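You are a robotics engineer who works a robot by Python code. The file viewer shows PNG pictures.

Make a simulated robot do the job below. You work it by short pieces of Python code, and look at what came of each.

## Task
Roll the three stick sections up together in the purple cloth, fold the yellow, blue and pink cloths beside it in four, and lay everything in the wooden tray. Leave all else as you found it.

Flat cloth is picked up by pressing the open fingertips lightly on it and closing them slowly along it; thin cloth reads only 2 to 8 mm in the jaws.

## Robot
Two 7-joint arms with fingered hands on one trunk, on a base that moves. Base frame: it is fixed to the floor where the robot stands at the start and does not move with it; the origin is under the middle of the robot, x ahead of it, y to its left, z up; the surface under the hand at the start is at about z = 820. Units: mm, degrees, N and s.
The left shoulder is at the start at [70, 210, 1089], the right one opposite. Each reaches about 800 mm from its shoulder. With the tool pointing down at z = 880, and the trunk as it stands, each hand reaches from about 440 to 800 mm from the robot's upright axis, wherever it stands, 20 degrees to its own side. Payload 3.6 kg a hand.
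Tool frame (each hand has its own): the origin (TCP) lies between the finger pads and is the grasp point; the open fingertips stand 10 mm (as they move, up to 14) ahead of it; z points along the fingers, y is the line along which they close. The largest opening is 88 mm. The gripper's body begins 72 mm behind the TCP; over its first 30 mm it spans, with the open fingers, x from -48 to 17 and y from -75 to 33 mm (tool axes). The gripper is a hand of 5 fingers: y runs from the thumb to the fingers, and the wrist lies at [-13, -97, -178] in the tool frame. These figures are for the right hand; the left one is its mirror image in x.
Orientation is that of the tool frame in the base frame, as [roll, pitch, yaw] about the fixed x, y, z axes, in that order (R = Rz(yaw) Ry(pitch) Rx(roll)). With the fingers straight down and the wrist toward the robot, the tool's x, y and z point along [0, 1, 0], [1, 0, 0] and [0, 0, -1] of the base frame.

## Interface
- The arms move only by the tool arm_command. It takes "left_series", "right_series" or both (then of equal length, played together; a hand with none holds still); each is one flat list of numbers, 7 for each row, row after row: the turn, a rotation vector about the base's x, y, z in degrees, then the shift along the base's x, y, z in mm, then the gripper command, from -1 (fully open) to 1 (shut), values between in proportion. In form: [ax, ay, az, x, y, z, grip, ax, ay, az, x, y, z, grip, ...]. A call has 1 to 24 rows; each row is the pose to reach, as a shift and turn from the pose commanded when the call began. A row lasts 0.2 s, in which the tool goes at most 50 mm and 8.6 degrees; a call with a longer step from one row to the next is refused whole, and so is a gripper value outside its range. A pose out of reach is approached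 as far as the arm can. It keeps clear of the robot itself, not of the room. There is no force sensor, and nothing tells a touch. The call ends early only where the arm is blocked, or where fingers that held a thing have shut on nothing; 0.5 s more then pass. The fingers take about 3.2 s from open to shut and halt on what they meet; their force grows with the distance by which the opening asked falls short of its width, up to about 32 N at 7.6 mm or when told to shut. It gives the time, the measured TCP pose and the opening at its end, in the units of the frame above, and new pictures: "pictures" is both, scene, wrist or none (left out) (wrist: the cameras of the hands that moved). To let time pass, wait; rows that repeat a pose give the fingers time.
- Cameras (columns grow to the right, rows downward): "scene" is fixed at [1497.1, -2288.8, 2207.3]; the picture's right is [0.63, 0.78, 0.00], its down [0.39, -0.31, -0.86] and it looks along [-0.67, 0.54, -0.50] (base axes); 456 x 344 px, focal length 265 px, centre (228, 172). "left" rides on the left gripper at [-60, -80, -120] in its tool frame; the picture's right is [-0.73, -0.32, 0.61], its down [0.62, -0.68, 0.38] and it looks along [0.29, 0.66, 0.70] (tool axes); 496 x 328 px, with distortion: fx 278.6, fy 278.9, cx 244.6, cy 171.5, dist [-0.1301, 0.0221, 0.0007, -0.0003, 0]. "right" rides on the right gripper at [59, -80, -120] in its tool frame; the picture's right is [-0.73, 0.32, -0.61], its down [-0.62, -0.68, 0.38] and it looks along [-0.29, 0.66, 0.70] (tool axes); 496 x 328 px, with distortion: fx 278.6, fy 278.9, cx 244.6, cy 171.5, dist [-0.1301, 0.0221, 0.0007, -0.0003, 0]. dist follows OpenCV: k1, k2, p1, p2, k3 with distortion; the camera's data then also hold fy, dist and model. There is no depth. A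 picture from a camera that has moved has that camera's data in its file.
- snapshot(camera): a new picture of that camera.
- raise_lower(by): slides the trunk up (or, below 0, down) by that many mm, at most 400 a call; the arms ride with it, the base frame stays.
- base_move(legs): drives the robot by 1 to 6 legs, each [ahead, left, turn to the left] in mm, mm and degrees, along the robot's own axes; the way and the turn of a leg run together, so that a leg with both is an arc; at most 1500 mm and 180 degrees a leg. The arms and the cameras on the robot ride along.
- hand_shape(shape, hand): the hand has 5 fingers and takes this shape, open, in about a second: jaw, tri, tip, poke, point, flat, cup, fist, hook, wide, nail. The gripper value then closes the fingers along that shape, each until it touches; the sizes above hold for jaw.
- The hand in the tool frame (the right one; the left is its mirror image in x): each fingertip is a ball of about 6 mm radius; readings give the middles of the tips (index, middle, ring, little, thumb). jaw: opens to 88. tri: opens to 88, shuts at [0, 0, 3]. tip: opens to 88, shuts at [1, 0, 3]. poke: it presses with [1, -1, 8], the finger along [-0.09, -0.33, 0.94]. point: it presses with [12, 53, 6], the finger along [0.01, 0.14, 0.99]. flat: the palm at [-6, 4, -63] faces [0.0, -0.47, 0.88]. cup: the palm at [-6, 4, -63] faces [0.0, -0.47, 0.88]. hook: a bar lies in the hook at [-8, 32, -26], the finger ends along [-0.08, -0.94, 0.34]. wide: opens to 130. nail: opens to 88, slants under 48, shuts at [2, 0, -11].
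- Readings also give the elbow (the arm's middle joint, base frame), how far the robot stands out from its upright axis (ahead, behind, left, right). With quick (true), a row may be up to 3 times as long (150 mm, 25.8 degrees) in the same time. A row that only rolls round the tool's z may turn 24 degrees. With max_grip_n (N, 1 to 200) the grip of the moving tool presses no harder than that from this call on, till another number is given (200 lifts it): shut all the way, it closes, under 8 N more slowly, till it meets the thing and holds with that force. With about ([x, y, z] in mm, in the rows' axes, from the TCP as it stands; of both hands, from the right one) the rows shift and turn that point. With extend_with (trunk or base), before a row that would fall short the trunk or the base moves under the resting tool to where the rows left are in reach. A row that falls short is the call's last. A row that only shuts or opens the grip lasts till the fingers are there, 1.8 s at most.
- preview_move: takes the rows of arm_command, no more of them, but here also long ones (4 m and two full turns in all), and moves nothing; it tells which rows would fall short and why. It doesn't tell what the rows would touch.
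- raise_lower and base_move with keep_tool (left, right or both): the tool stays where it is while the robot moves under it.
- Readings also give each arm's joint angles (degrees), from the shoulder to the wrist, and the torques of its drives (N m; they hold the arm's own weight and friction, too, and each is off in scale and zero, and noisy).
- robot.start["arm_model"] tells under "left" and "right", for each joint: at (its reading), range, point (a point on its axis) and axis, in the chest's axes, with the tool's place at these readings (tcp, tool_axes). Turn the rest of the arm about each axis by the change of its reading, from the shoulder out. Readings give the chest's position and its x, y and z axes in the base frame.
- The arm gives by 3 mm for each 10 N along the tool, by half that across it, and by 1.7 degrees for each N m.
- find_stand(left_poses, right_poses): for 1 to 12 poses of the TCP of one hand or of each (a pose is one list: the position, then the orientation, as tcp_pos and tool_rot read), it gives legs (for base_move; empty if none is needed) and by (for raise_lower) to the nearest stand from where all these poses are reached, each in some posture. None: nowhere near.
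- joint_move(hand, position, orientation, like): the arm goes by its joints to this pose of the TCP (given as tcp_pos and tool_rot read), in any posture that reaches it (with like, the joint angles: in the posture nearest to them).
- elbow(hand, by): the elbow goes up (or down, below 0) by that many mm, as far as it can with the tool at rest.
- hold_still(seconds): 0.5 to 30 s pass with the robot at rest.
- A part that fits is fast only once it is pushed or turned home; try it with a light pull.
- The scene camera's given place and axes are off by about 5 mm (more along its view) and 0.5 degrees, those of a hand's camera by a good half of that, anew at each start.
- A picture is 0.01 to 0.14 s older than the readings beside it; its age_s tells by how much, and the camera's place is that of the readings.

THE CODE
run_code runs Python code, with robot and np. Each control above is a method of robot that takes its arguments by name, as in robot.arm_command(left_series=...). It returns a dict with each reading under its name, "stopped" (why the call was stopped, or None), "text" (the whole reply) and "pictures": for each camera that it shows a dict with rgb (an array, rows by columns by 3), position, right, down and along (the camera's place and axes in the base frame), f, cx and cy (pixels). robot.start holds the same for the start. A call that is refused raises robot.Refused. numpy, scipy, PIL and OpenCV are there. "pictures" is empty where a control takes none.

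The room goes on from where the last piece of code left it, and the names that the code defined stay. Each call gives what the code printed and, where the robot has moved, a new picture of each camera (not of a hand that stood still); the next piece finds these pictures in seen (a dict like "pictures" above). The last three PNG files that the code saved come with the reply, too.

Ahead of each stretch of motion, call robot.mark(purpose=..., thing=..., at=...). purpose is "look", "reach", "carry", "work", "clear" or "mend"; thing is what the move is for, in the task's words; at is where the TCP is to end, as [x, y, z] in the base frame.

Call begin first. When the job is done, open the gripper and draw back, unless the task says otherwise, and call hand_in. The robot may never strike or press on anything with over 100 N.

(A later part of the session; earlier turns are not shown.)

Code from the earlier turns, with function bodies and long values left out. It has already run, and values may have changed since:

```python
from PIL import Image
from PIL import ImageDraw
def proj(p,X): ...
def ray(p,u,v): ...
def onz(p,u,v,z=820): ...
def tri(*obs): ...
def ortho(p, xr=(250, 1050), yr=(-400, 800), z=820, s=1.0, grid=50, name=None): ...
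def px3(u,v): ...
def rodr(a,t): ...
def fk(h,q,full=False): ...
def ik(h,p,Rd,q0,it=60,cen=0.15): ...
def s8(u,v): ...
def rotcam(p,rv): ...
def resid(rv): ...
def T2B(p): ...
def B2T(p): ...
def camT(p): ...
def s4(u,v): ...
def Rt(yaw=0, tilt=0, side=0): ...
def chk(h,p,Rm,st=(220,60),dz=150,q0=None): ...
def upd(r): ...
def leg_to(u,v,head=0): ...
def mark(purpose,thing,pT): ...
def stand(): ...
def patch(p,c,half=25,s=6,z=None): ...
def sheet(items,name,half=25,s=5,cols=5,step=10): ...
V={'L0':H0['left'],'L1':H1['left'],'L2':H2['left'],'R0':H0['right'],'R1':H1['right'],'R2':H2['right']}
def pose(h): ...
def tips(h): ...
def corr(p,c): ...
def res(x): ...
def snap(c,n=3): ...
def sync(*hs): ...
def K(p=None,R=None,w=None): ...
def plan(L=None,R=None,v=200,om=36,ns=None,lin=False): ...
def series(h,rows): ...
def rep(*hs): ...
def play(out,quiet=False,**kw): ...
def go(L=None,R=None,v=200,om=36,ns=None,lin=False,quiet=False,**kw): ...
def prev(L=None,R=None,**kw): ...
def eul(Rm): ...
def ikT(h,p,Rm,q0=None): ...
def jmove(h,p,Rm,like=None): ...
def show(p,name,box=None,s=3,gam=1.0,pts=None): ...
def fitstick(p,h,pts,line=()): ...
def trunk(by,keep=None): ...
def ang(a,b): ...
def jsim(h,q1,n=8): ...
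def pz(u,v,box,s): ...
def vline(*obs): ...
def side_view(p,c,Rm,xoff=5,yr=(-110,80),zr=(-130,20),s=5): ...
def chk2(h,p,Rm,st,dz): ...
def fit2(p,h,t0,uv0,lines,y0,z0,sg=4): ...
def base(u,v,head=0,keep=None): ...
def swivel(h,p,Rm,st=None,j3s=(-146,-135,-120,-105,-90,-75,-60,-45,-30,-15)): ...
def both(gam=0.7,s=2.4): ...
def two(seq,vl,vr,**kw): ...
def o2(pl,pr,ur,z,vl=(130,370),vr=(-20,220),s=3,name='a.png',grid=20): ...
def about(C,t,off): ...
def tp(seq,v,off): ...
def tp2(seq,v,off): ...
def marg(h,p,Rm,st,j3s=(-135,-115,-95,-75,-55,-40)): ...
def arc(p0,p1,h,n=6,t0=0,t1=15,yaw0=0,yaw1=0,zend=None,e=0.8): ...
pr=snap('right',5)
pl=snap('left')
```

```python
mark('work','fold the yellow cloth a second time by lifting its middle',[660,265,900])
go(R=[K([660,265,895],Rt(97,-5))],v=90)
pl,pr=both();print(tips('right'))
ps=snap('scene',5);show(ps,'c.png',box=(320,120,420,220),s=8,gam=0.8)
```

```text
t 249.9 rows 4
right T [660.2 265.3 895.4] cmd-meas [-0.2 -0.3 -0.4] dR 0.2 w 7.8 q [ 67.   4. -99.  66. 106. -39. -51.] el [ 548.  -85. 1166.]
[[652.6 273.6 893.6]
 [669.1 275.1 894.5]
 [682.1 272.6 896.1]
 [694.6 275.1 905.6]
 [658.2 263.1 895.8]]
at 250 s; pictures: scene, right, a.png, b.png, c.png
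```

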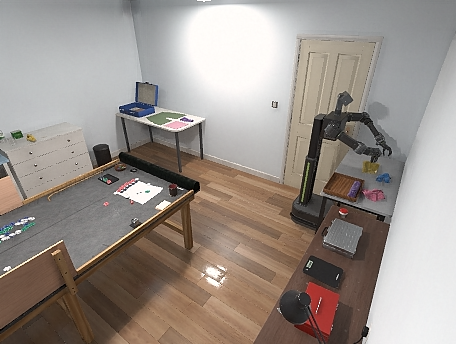

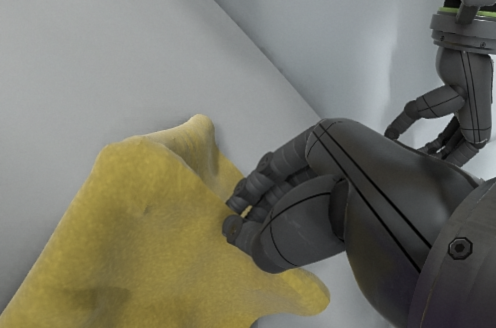

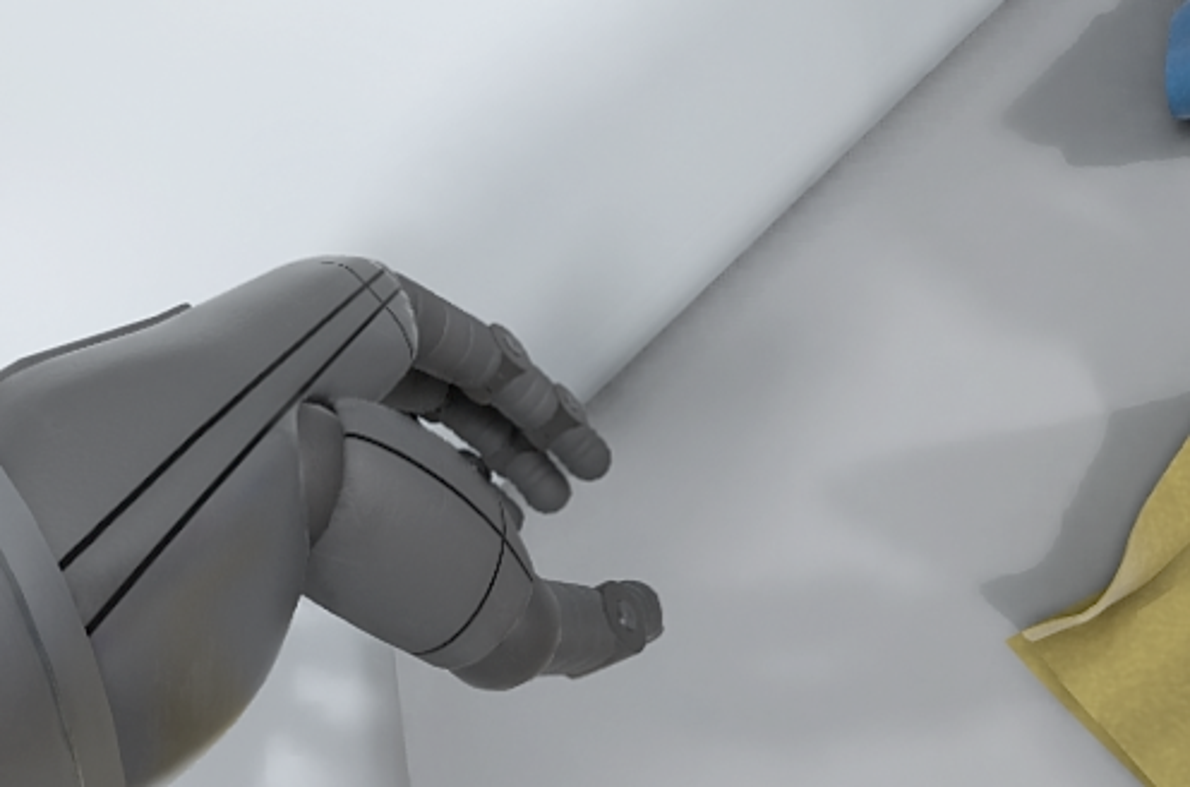

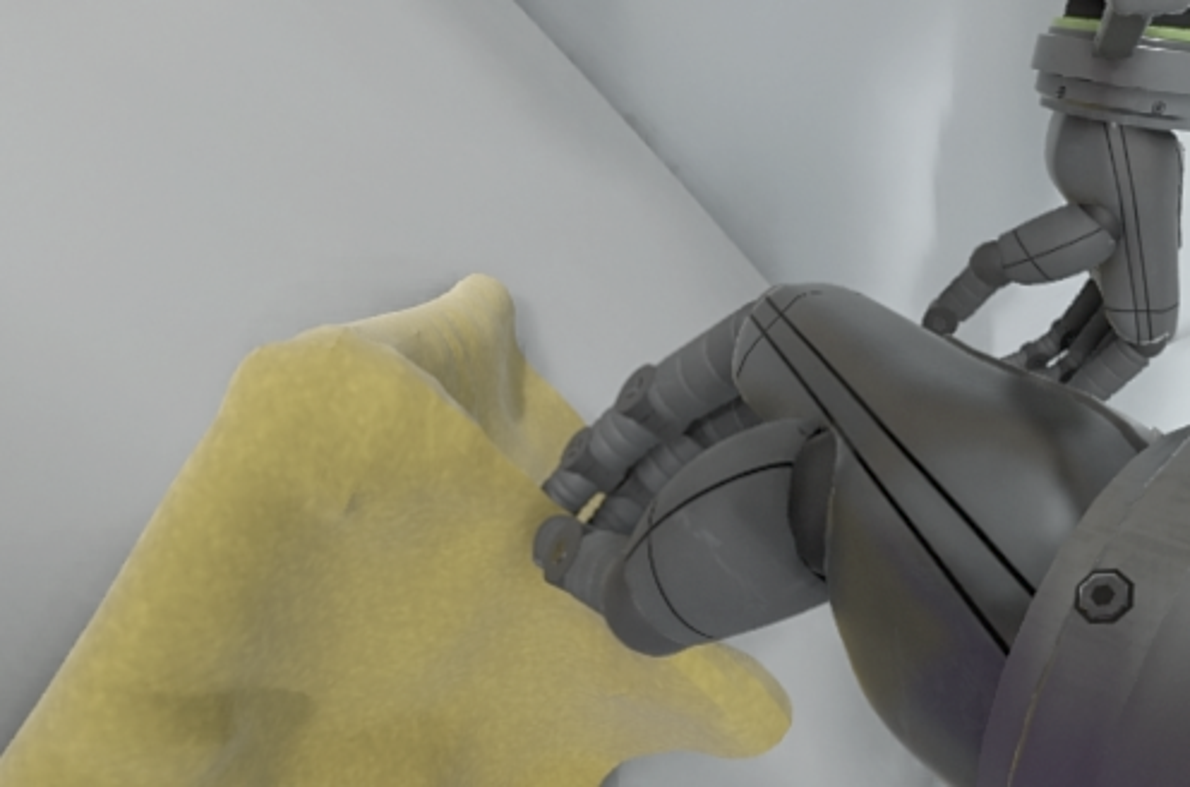

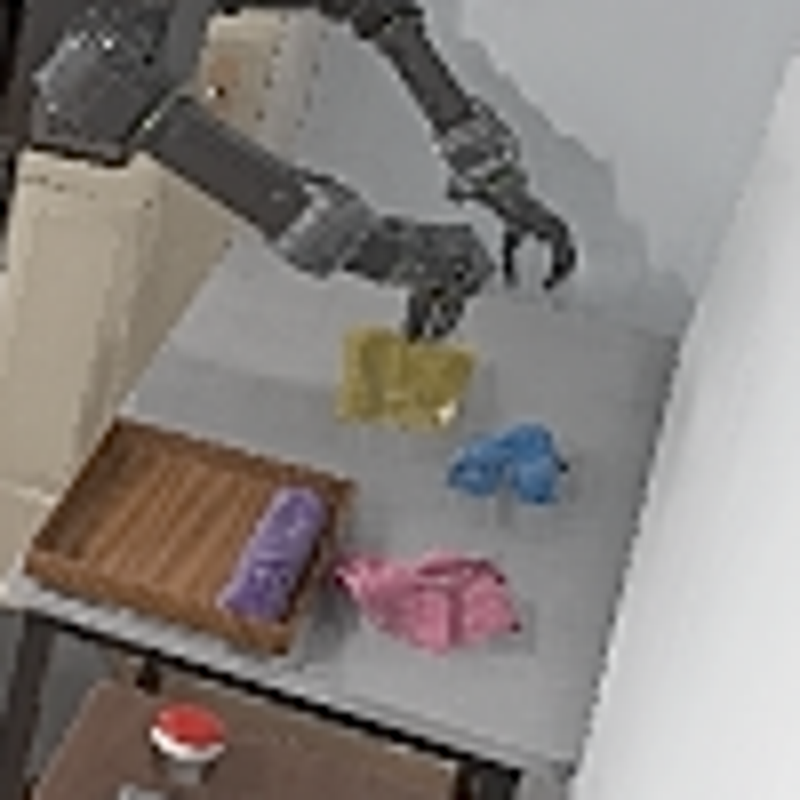

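```python
mark('carry','yellow cloth to the tray',[560,20,1025])
Rk=[K([658,263,960],Rt(97,-4)),K([645,225,1008],Rt(96,-3)),K([600,110,1022],Rt(94,-2))]
prev(R=Rk,v=140)
go(R=Rk,v=140)
pl,pr=both()
ps=snap('scene',5);show(ps,'c.png',box=(320,120,420,220),s=8,gam=0.8)
```

```text
11 rows: every row is in reach
t 252.7 rows 11
right T [ 599.9  110.4 1022.3] cmd-meas [ 0.1 -0.4 -0.3] dR 0.2 w 5.4 q [  86.   39. -103.  114.   98.  -41.  -28.] el [ 520. -260. 1266.]
at 255 s; pictures: scene, right, a.png, b.png, c.png
```

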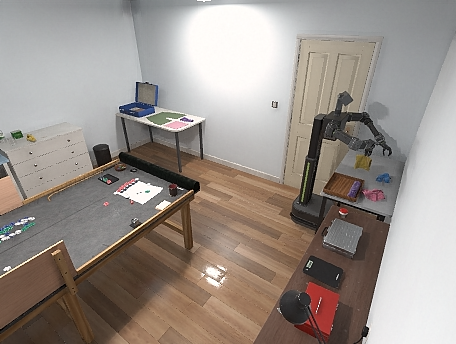

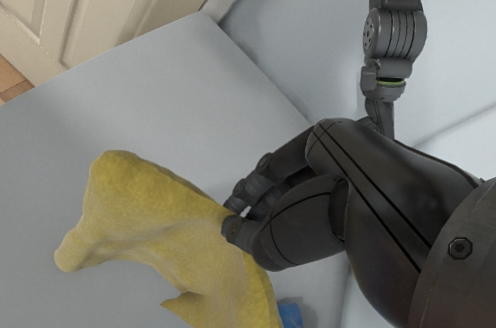

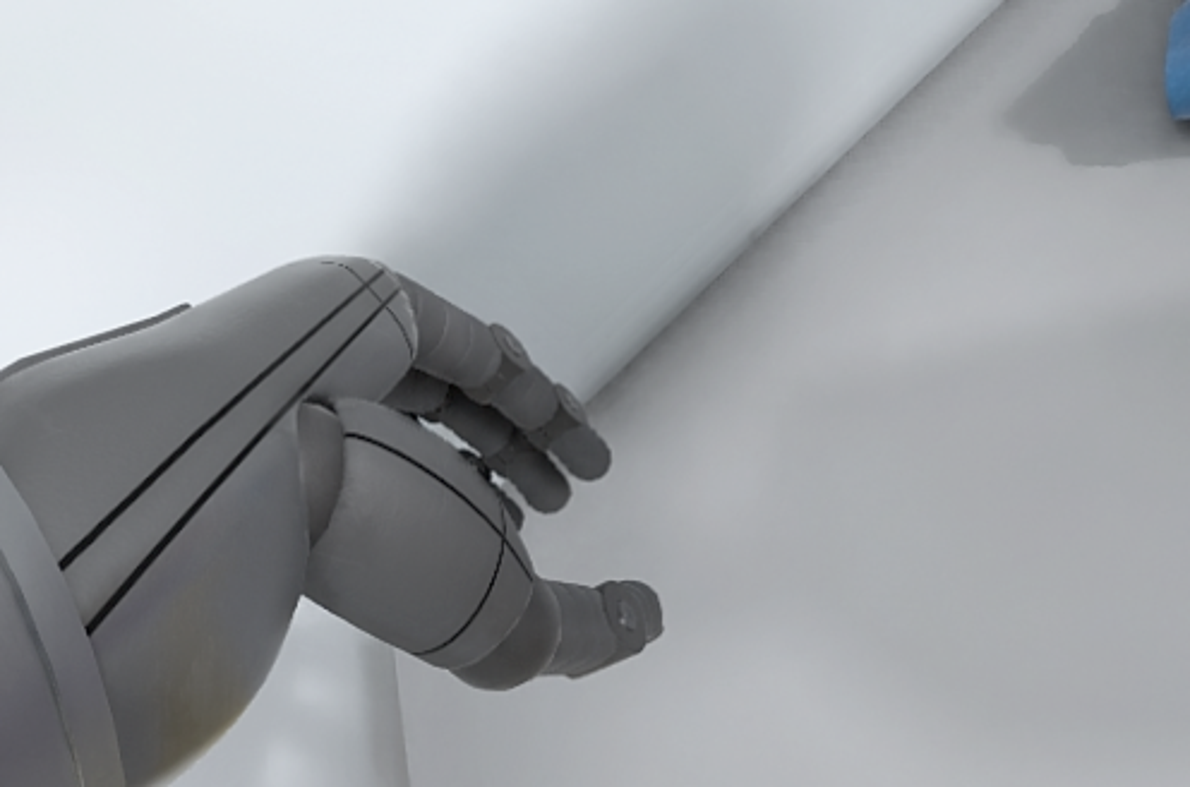

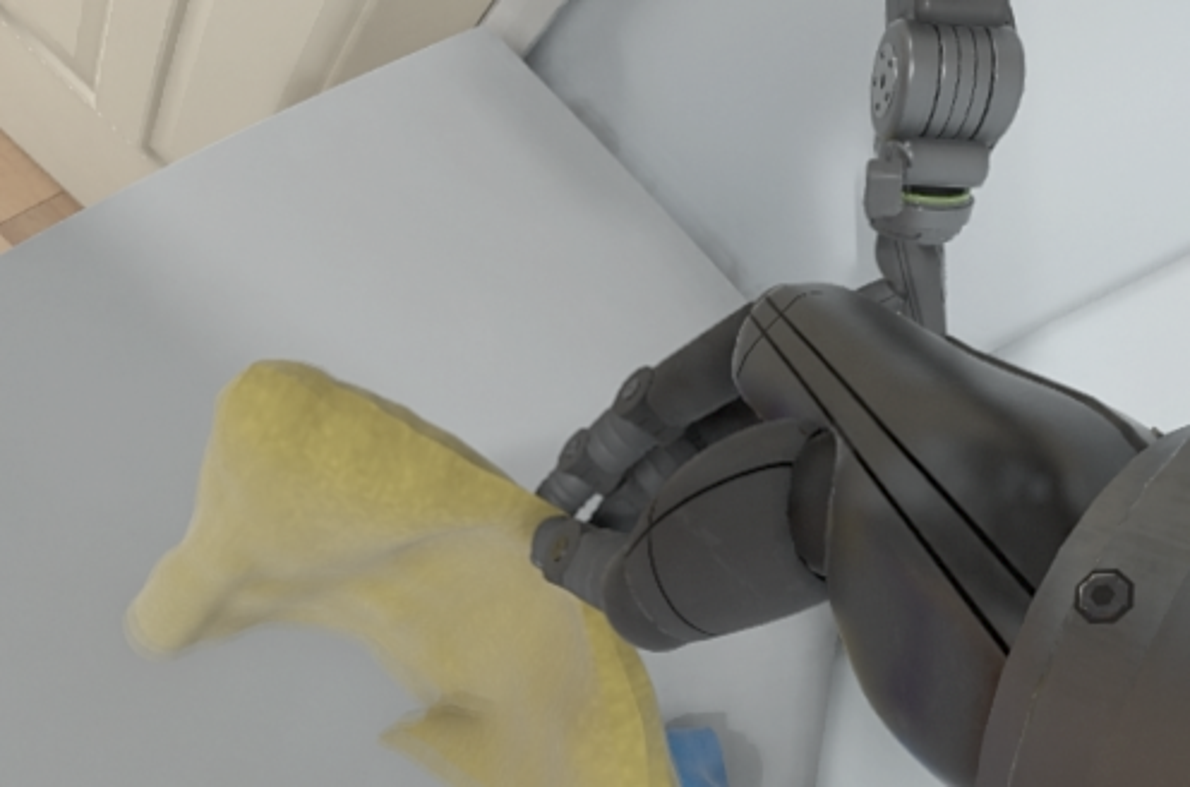

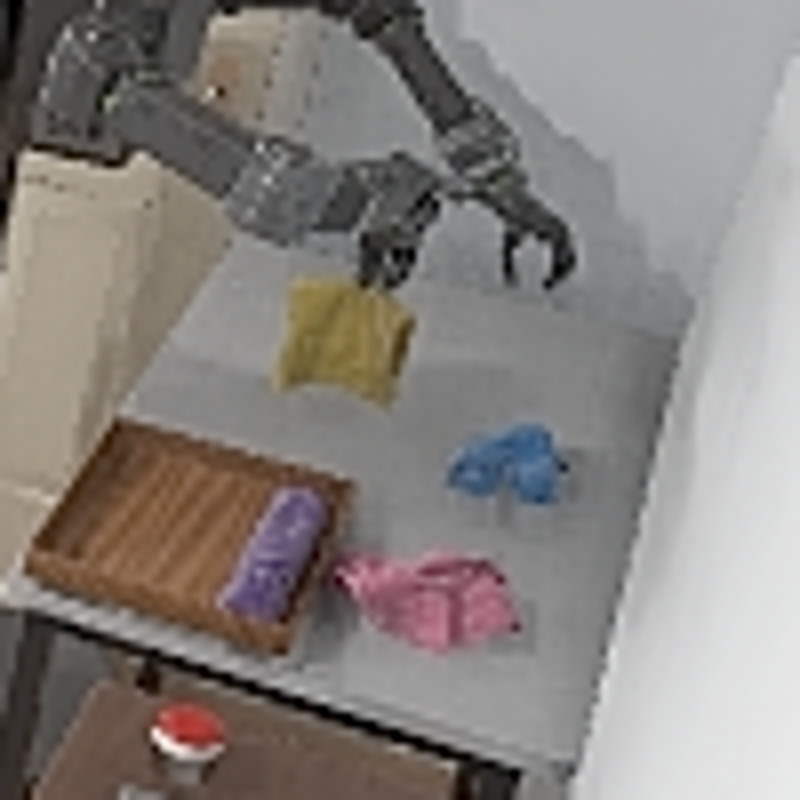

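```python
pr=snap('right');show(pr,'a.png',gam=0.7,s=2.4);V['R33']=pr
ps=snap('scene',8);show(ps,'c.png',box=(335,135,395,195),s=14,gam=0.8,pts=[np.array([600,110,z]) for z in (1022,972,922,872)]+[np.array([u,110,1022]) for u in (525,675)])
Rk=[K([545,-60,1028],Rt(92,0)),K([497,-220,1028],Rt(90,0)),K([492,-285,1015],Rt(90,0))]
prev(R=Rk,v=140)
```

```text
16 rows: every row is in reach
at 255 s; pictures: scene, a.png, c.png
```

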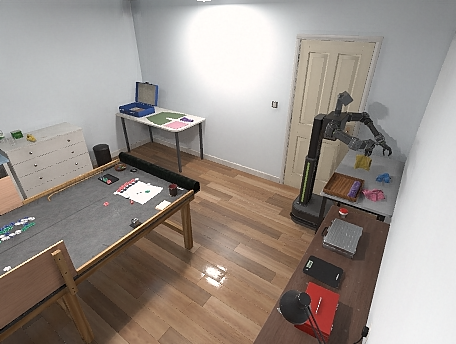

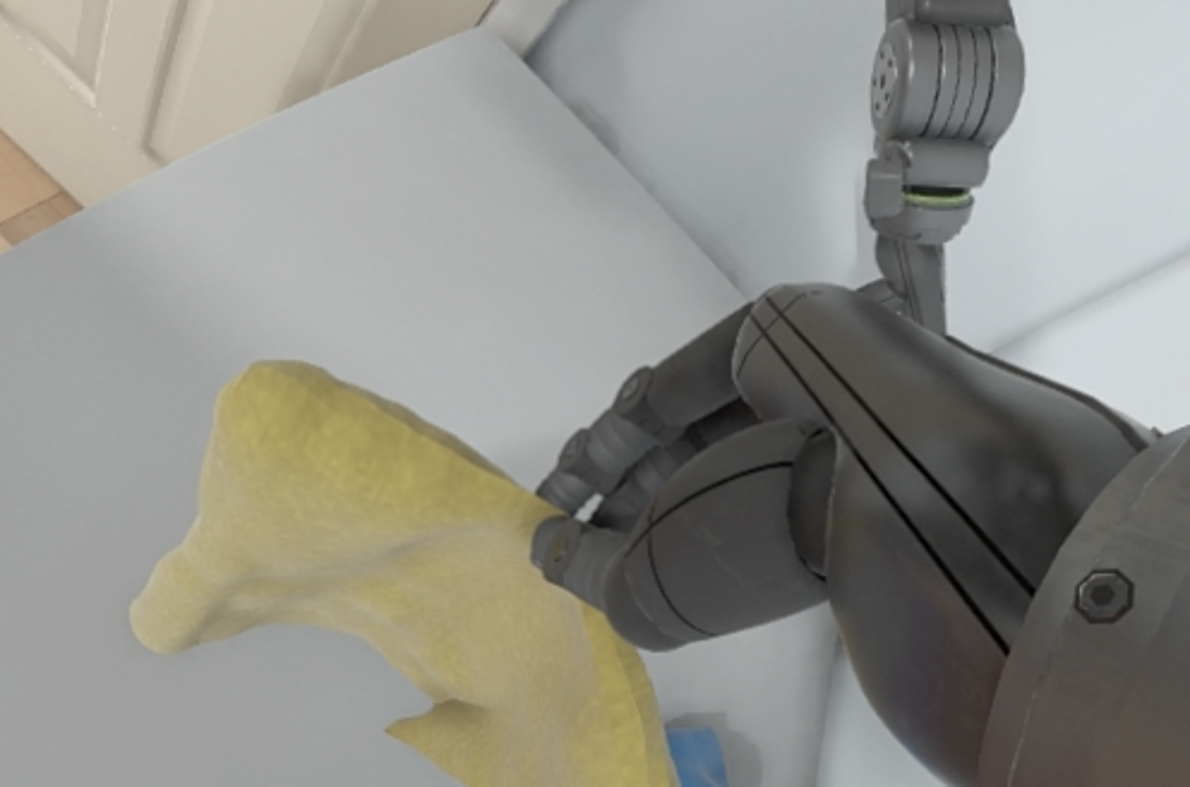

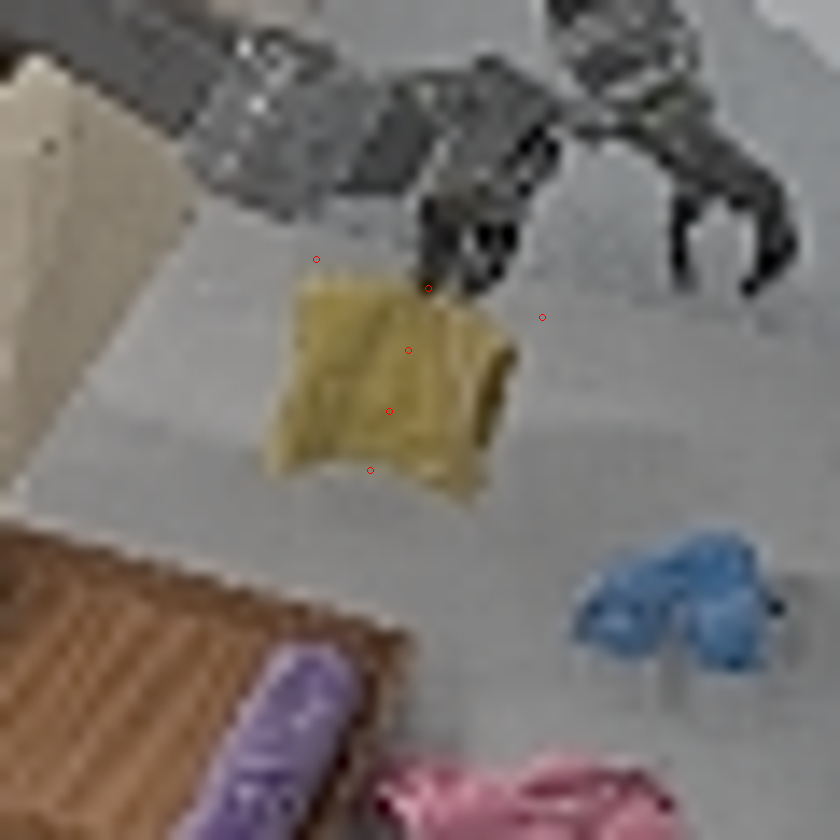

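```python
Rk=[K([555,-20,1050],Rt(92,0)),K([503,-170,1052],Rt(90,0)),K([492,-275,1035],Rt(90,0)),K([490,-305,1003],Rt(90,0))]
prev(R=Rk,v=140)
for k in Rk: print(marg('right',k['p'],k['R'],stand()))
```

```text
18 rows: every row is in reach
12/16/16/16/13/5
12/15/15/15/15/15
-5/5/10/15/20/13
0/8/12/16/21/12
at 255 s; pictures: scene
```

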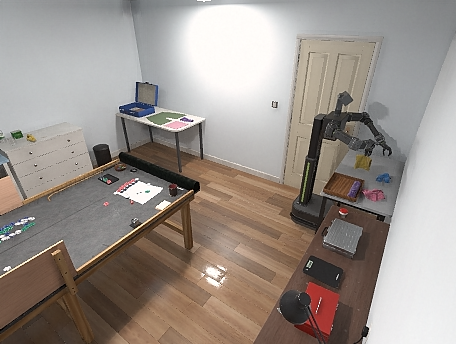

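```python
mark('carry','yellow cloth to the tray',[490,-305,1003])
go(R=Rk,v=140)
pr=snap('right');show(pr,'a.png',gam=0.7,s=2.4);V['R34']=pr
ps=snap('scene',8);show(ps,'c.png',box=(315,150,375,210),s=14,gam=0.8)
```

```text
t 260.1 rows 18
right T [ 490.1 -304.2 1003.5] cmd-meas [-0.1 -0.8 -0.5] dR 0.2 w 5.4 q [  87.  102. -108.  106.  124.  -71.  -99.] el [ 226. -394. 1284.]
at 261 s; pictures: scene, right, a.png, c.png
```

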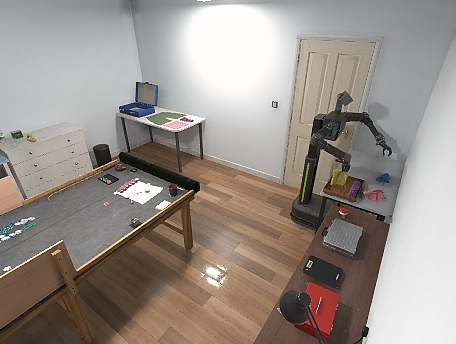

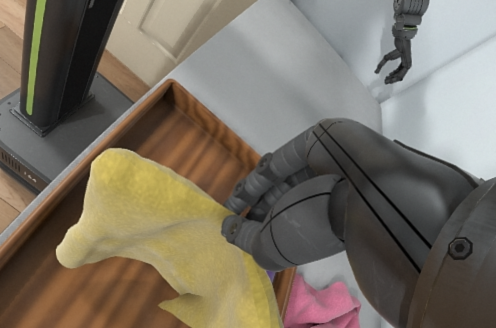

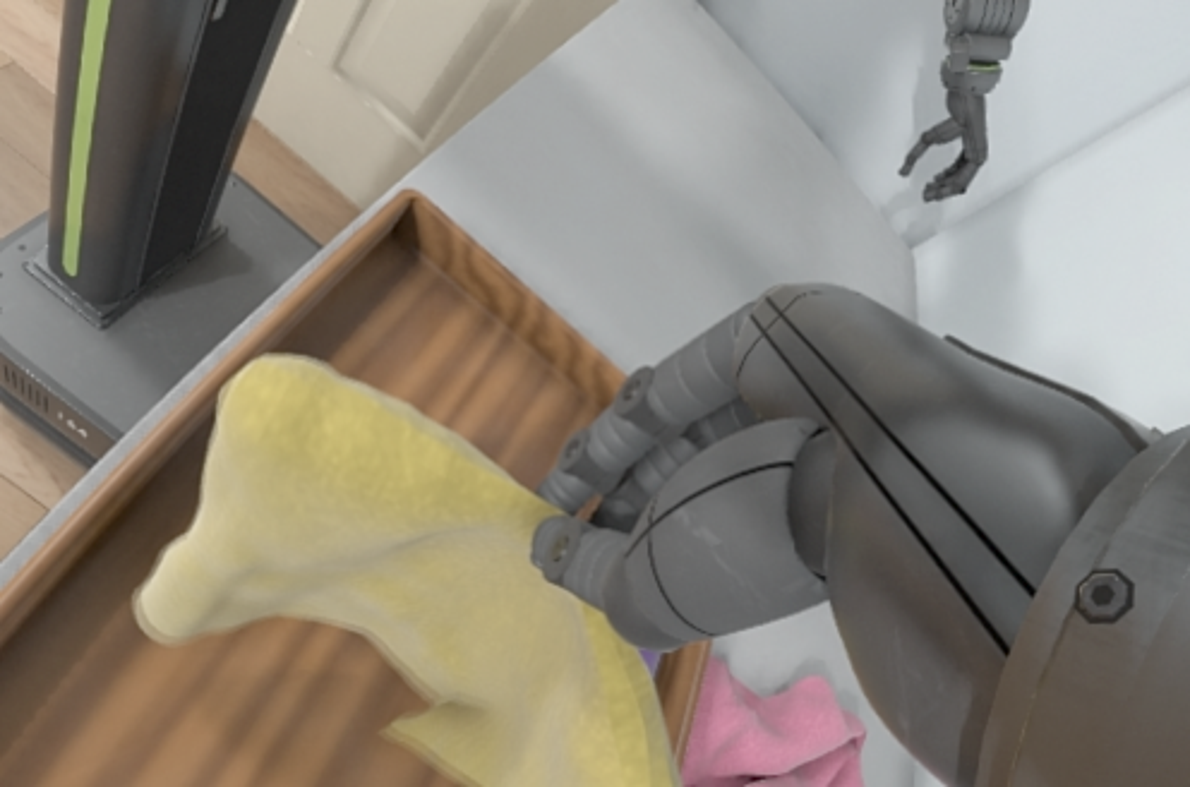

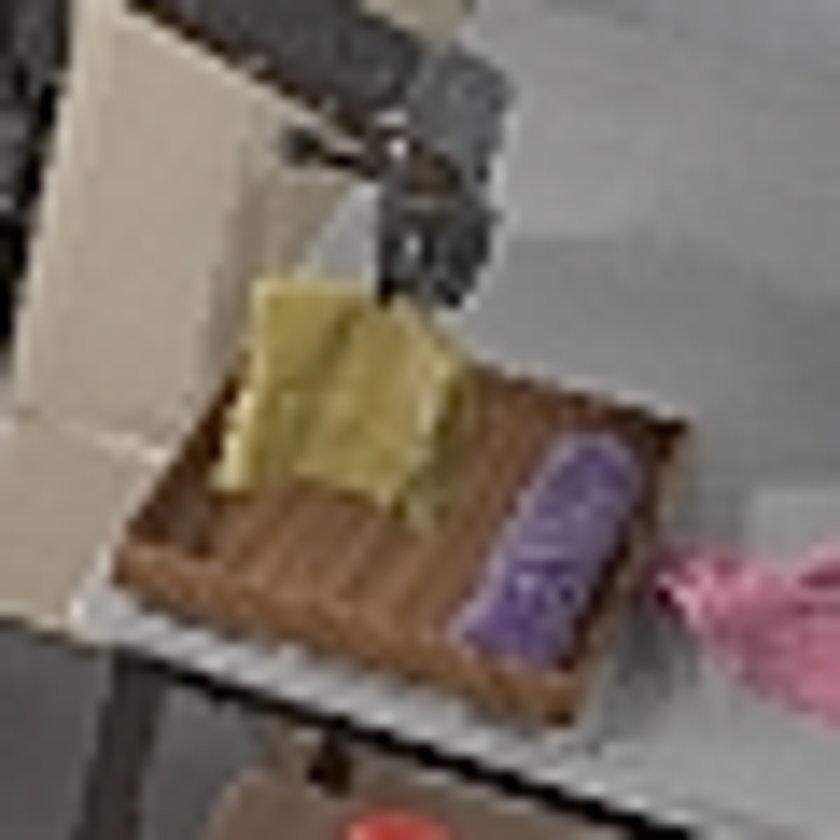

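```python
mark('carry','lay the yellow cloth in the tray',[490,-175,892])
Rk=[K([490,-290,984],Rt(90,2)),K([490,-258,960],Rt(90,7)),K([490,-215,928],Rt(90,13)),K([490,-175,893],Rt(90,19))]
prev(R=Rk,v=110)
go(R=Rk,v=110)
pr=snap('right');show(pr,'a.png',gam=0.7,s=2.4);V['R35']=pr
ps=snap('scene',8);show(ps,'c.png',box=(315,150,375,210),s=14,gam=0.8)
```

```text
10 rows: every row is in reach
t 264.5 rows 10
right T [ 489.9 -174.6  893.4] cmd-meas [ 0.1 -0.4 -0.4] dR 0.3 w 5.1 q [  78.   80. -120.  125.   77.  -44.  -46.] el [ 338. -386. 1260.]
at 264 s; pictures: scene, right, a.png, c.png
```

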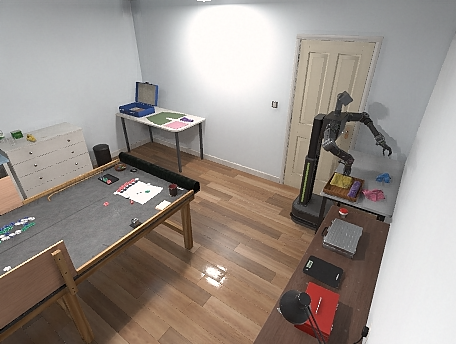

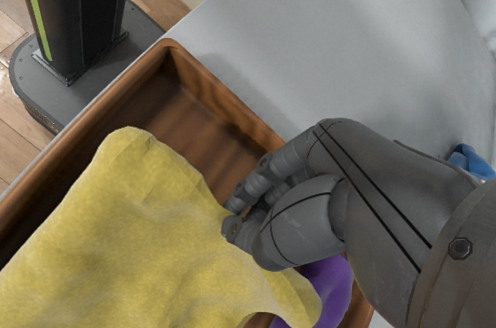

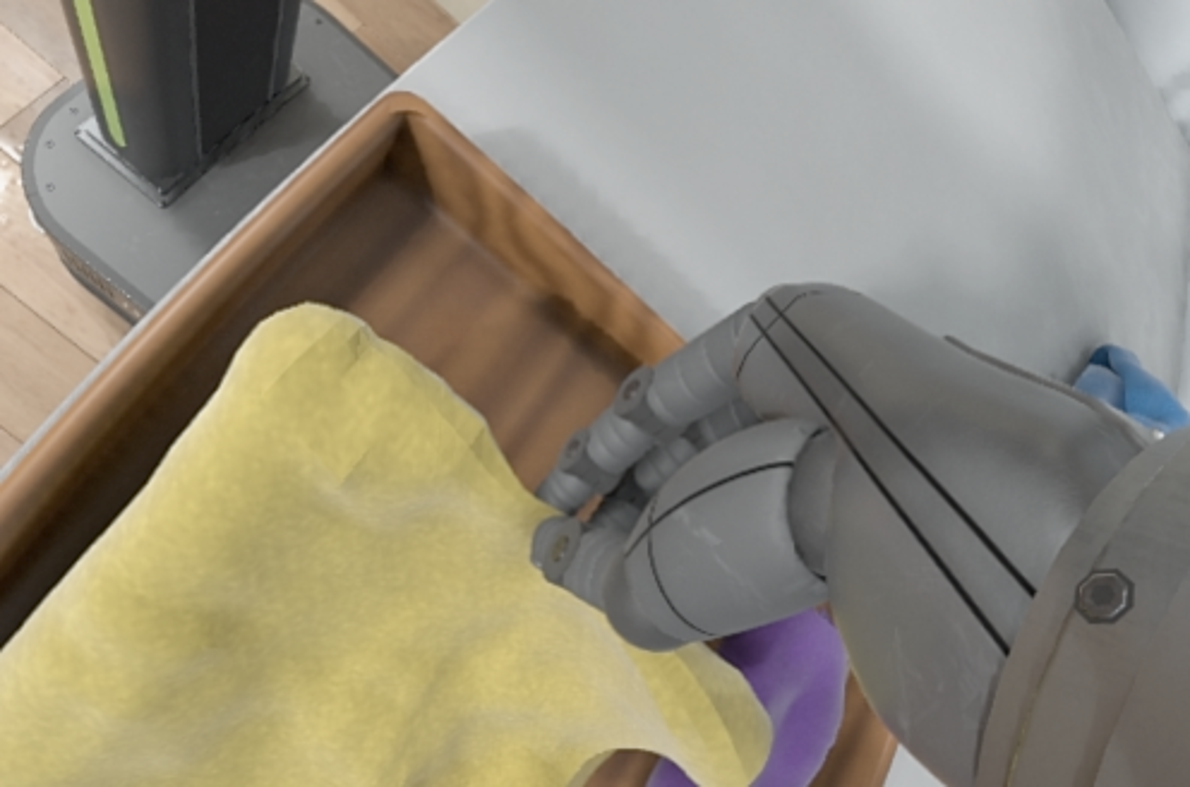

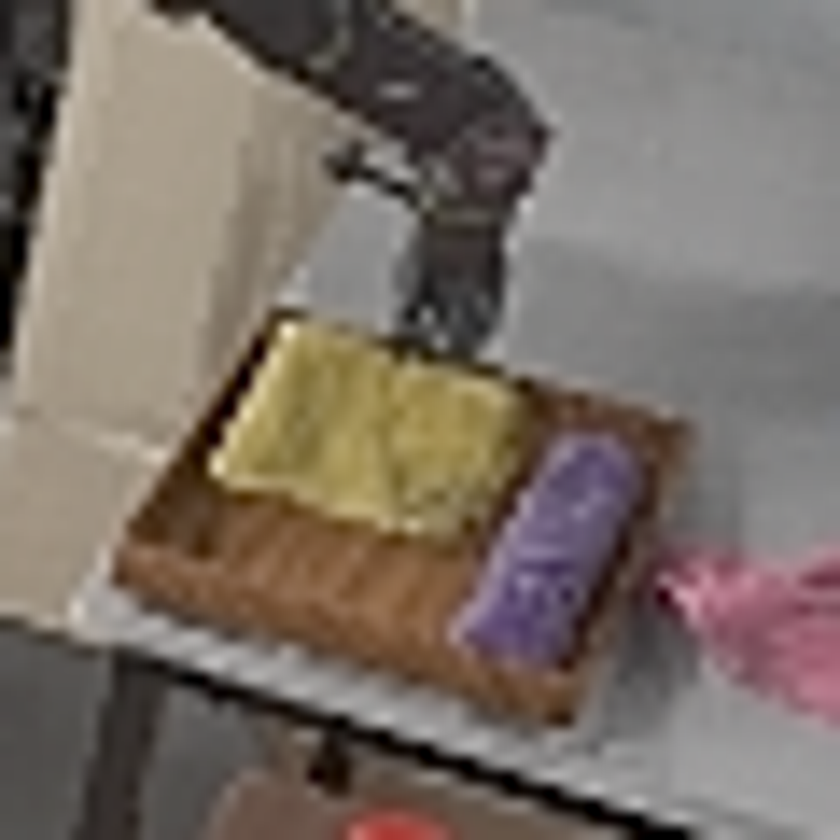

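```python
mark('carry','lay the yellow cloth in the tray',[490,-128,866])
go(R=[K([490,-148,875],Rt(90,20)),K([490,-128,866],Rt(90,20))],v=100)
mark('clear','let go of the yellow cloth',[490,-150,960])
go(R=[K([490,-129,867],Rt(90,20),16)],ns=[3],lin=True)
pr=snap('right');show(pr,'a.png',gam=0.7,s=2.4);V['R36']=pr
ps=snap('scene',8);show(ps,'c.png',box=(315,150,375,210),s=14,gam=0.8)
```

```text
t 265.7 rows 4
right T [ 490.3 -127.   867.1] cmd-meas [-0.3 -1.  -1.1] dR 0.4 w 5.1 q [  72.   69. -119.  124.   65.  -43.  -30.] el [ 386. -368. 1237.]
t 267.2 rows 3
right T [ 490.3 -128.3  867.8] cmd-meas [-0.3 -0.7 -0.8] dR 0.4 w 14.6 q [  72.   70. -119.  124.   65.  -43.  -30.] el [ 385. -367. 1238.]
at 267 s; pictures: scene, right, a.png, c.png
```

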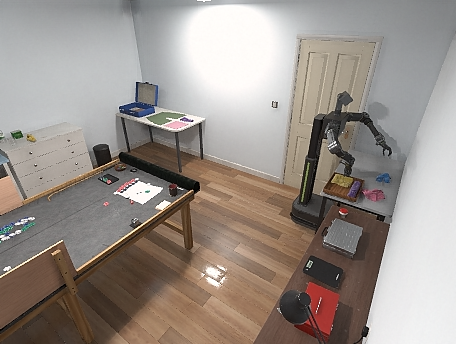

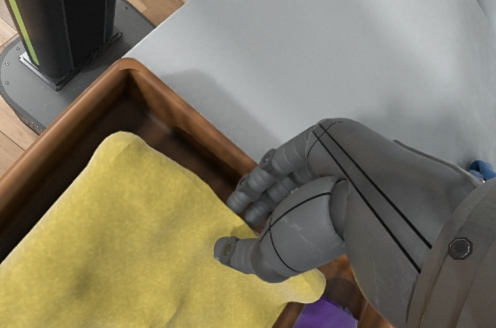

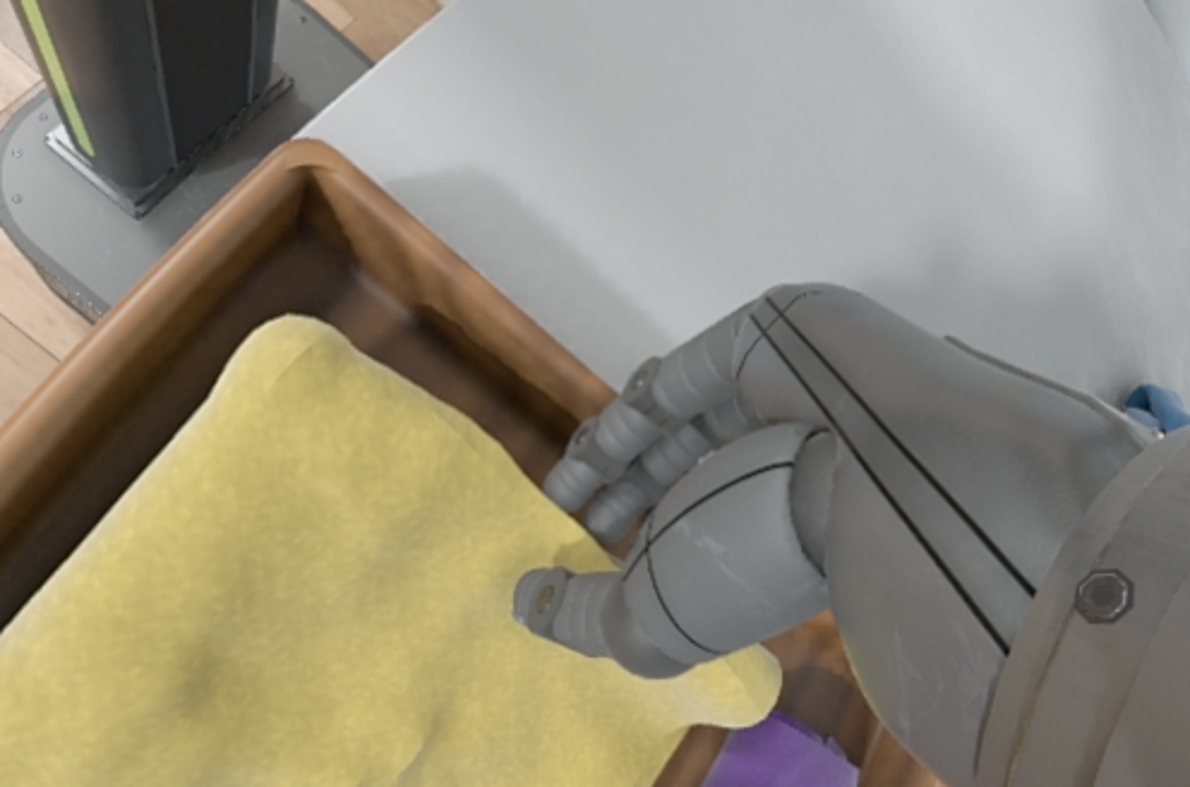

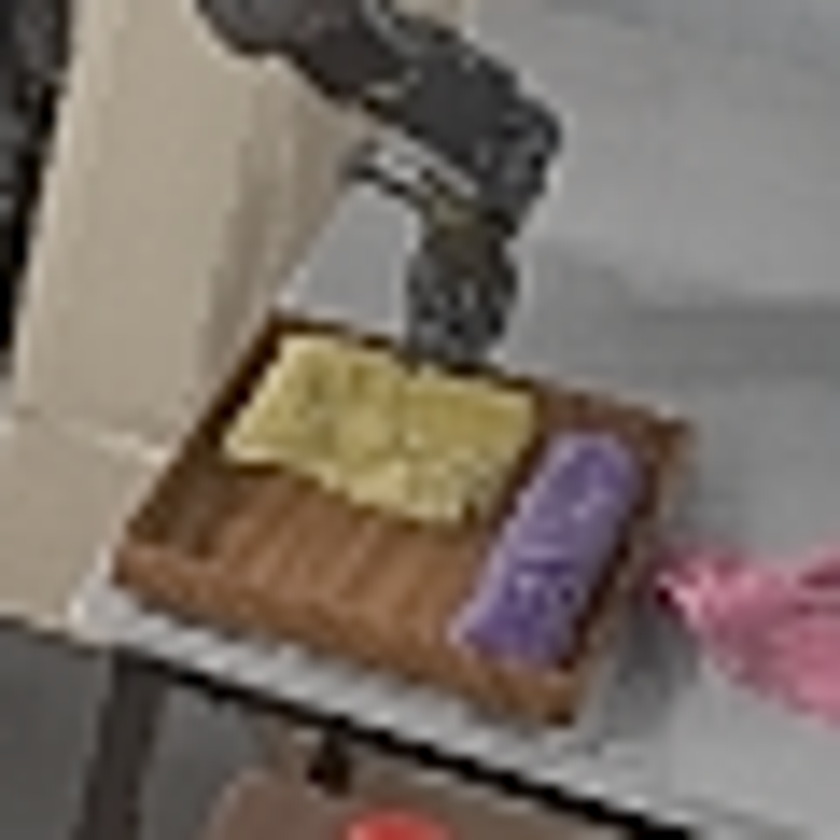

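```python
print(list(V.keys()))
def crop3(p,P,half=110,s=None,gam=0.7,size=520):
    c=proj(p,np.array(P,float));d=np.linalg.norm(np.array(p['position'])-np.array(P));r=half/d*p['f']
    box=(c[0]-r,c[1]-r,c[0]+r,c[1]+r)
    im=Image.fromarray((255*(p['rgb']/255.)**gam).astype(np.uint8)).transform((size,size),Image.EXTENT,box,Image.BICUBIC)
    return im
def sheet(keys,P,name,half=110,cols=3,size=440):
    ims=[]
    for k in keys:
        im=crop3(V[k],P,half,size=size);ImageDraw.Draw(im).text((4,4),k+' '+str(np.round(V[k]['position'])),fill=(255,0,0));ims.append(np.array(im))
    while len(ims)%cols: ims.append(np.zeros_like(ims[0]))
    Image.fromarray(np.vstack([np.hstack(ims[i:i+cols]) for i in range(0,len(ims),cols)])).save(name)
def vis(P):
    o=[]
    for k,p in V.items():
        try:
            c=proj(p,np.array(P,float));d=(np.array(P)-np.array(p['position']))
            if 10<c[0]<486 and 10<c[1]<318 and d@np.array(p['along'])>0.5*np.linalg.norm(d): o.append(k)
        except Exception as e: pass
    return o
kb=vis([815,115,835]);print(kb)
sheet(kb[:9],[815,115,835],'a.png',half=125)
if len(kb)>9: sheet(kb[9:18],[815,115,835],'b.png',half=125)
```

```text
['L0', 'L1', 'L2', 'R0', 'R1', 'R2', 'L3', 'L4', 'L5', 'L6', 'L7', 'L8', 'R8', 'L9', 'R9', 'R10', 'R11', 'L11', 'L12', 'L13', 'L14', 'L20', 'R20', 'L21', 'R21', 'L22', 'L23', 'R23', 'L30', 'R30', 'L31', 'R31', 'L32', 'R32', 'R33', 'R34', 'R35', 'R36']
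['L0', 'L1', 'L2', 'R2', 'L3', 'L4', 'L5', 'R8', 'L9', 'R9', 'R10', 'R11', 'L12', 'L13', 'L14', 'L20', 'R21', 'R23', 'R30', 'R31', 'R34', 'R35', 'R36']
at 267 s; pictures: a.png, b.png
```

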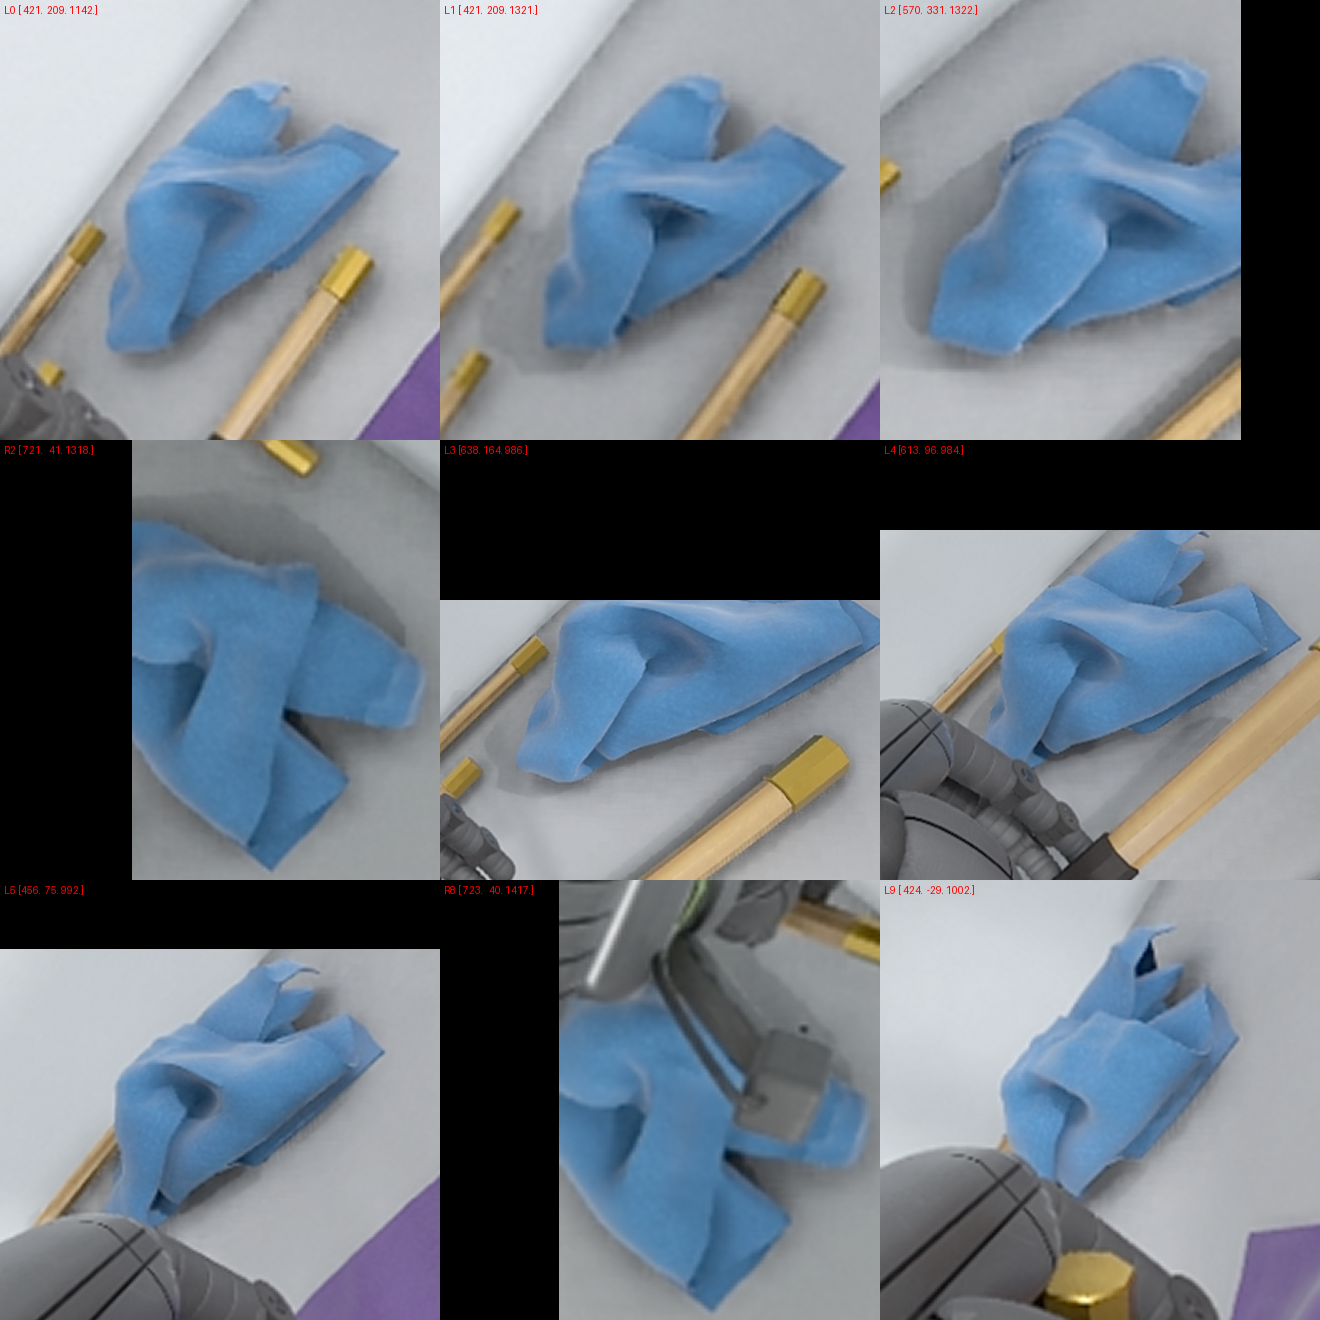

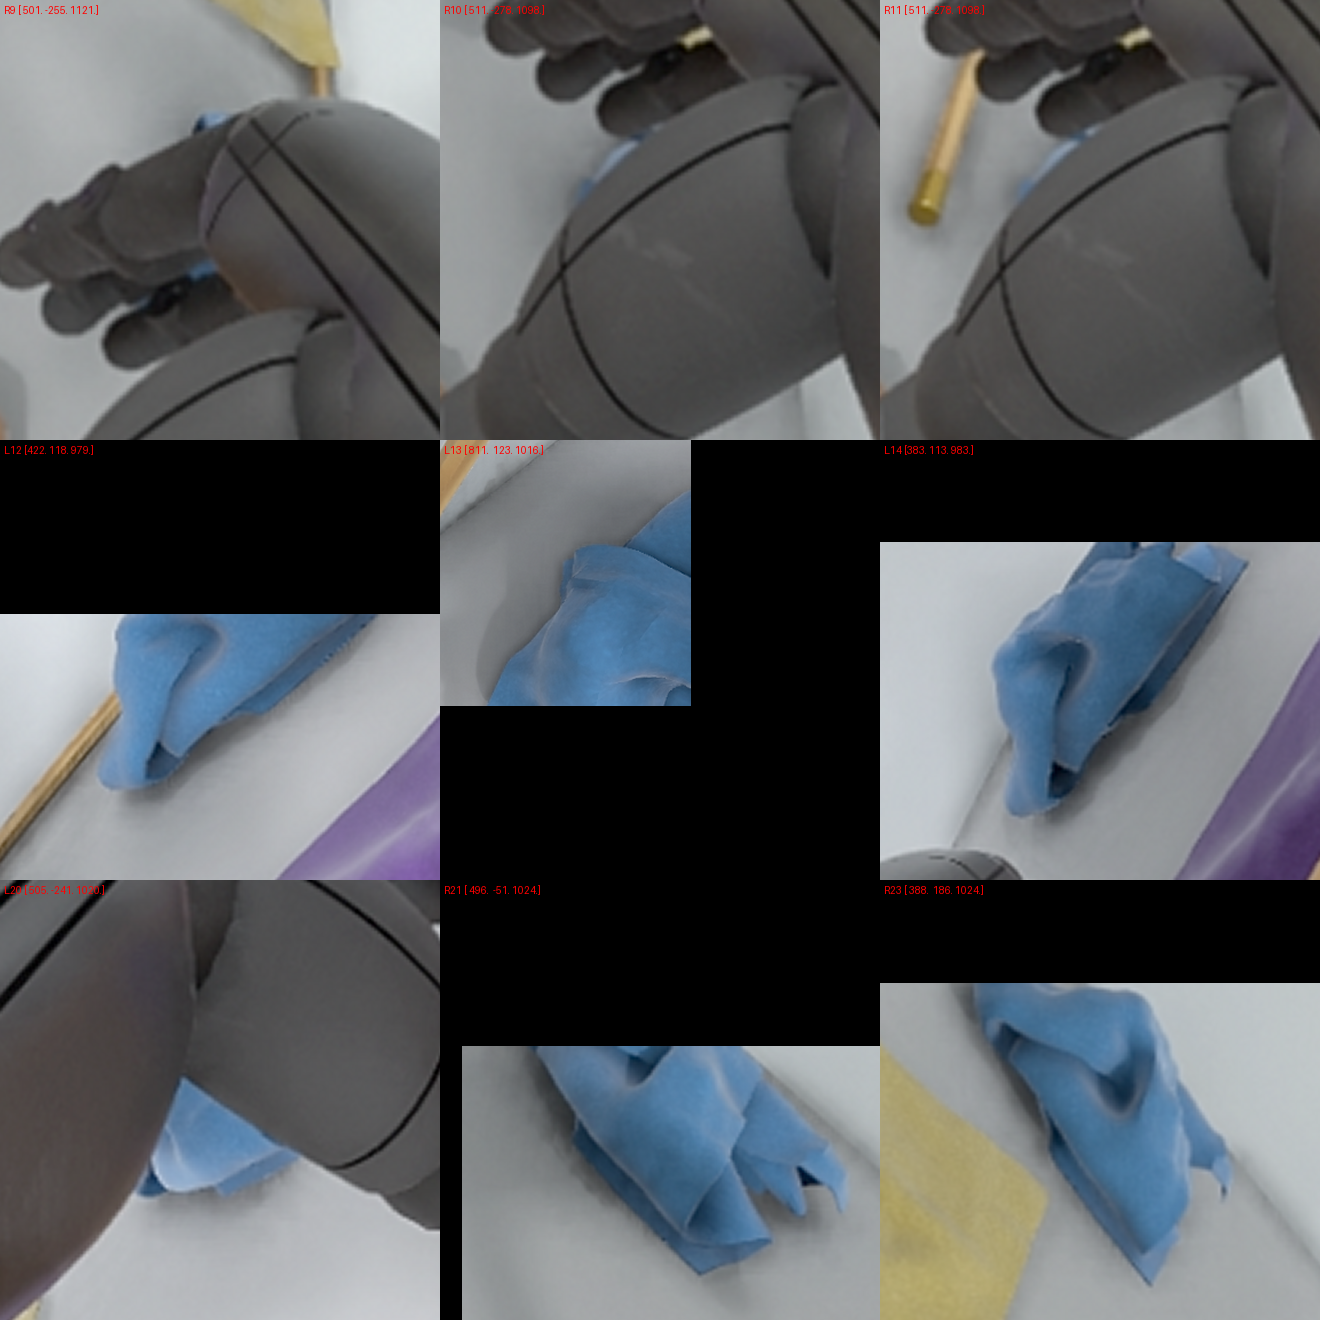

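```python
Rk=[K([491,-135,900],Rt(90,20),20),K([515,-185,975],Rt(82,24),28)]
prev(R=Rk)
mark('clear','let go of the yellow cloth',[515,-185,975])
go(R=Rk,v=170)
pr=snap('right');show(pr,'a.png',gam=0.8,s=2.4);V['R37']=pr
ortho(pr,(380,690),(-400,-60),845,s=2.6,grid=20,name='c.png');
```

```text
4 rows: every row is in reach
t 268.6 rows 4
right T [ 514.3 -184.7  975.7] cmd-meas [ 0.7 -0.3 -0.7] dR 0.3 w 27.0 q [  85.   84. -110.  131.   81.  -61.  -37.] el [ 321. -392. 1276.]
at 269 s; pictures: scene, right, a.png, c.png
```

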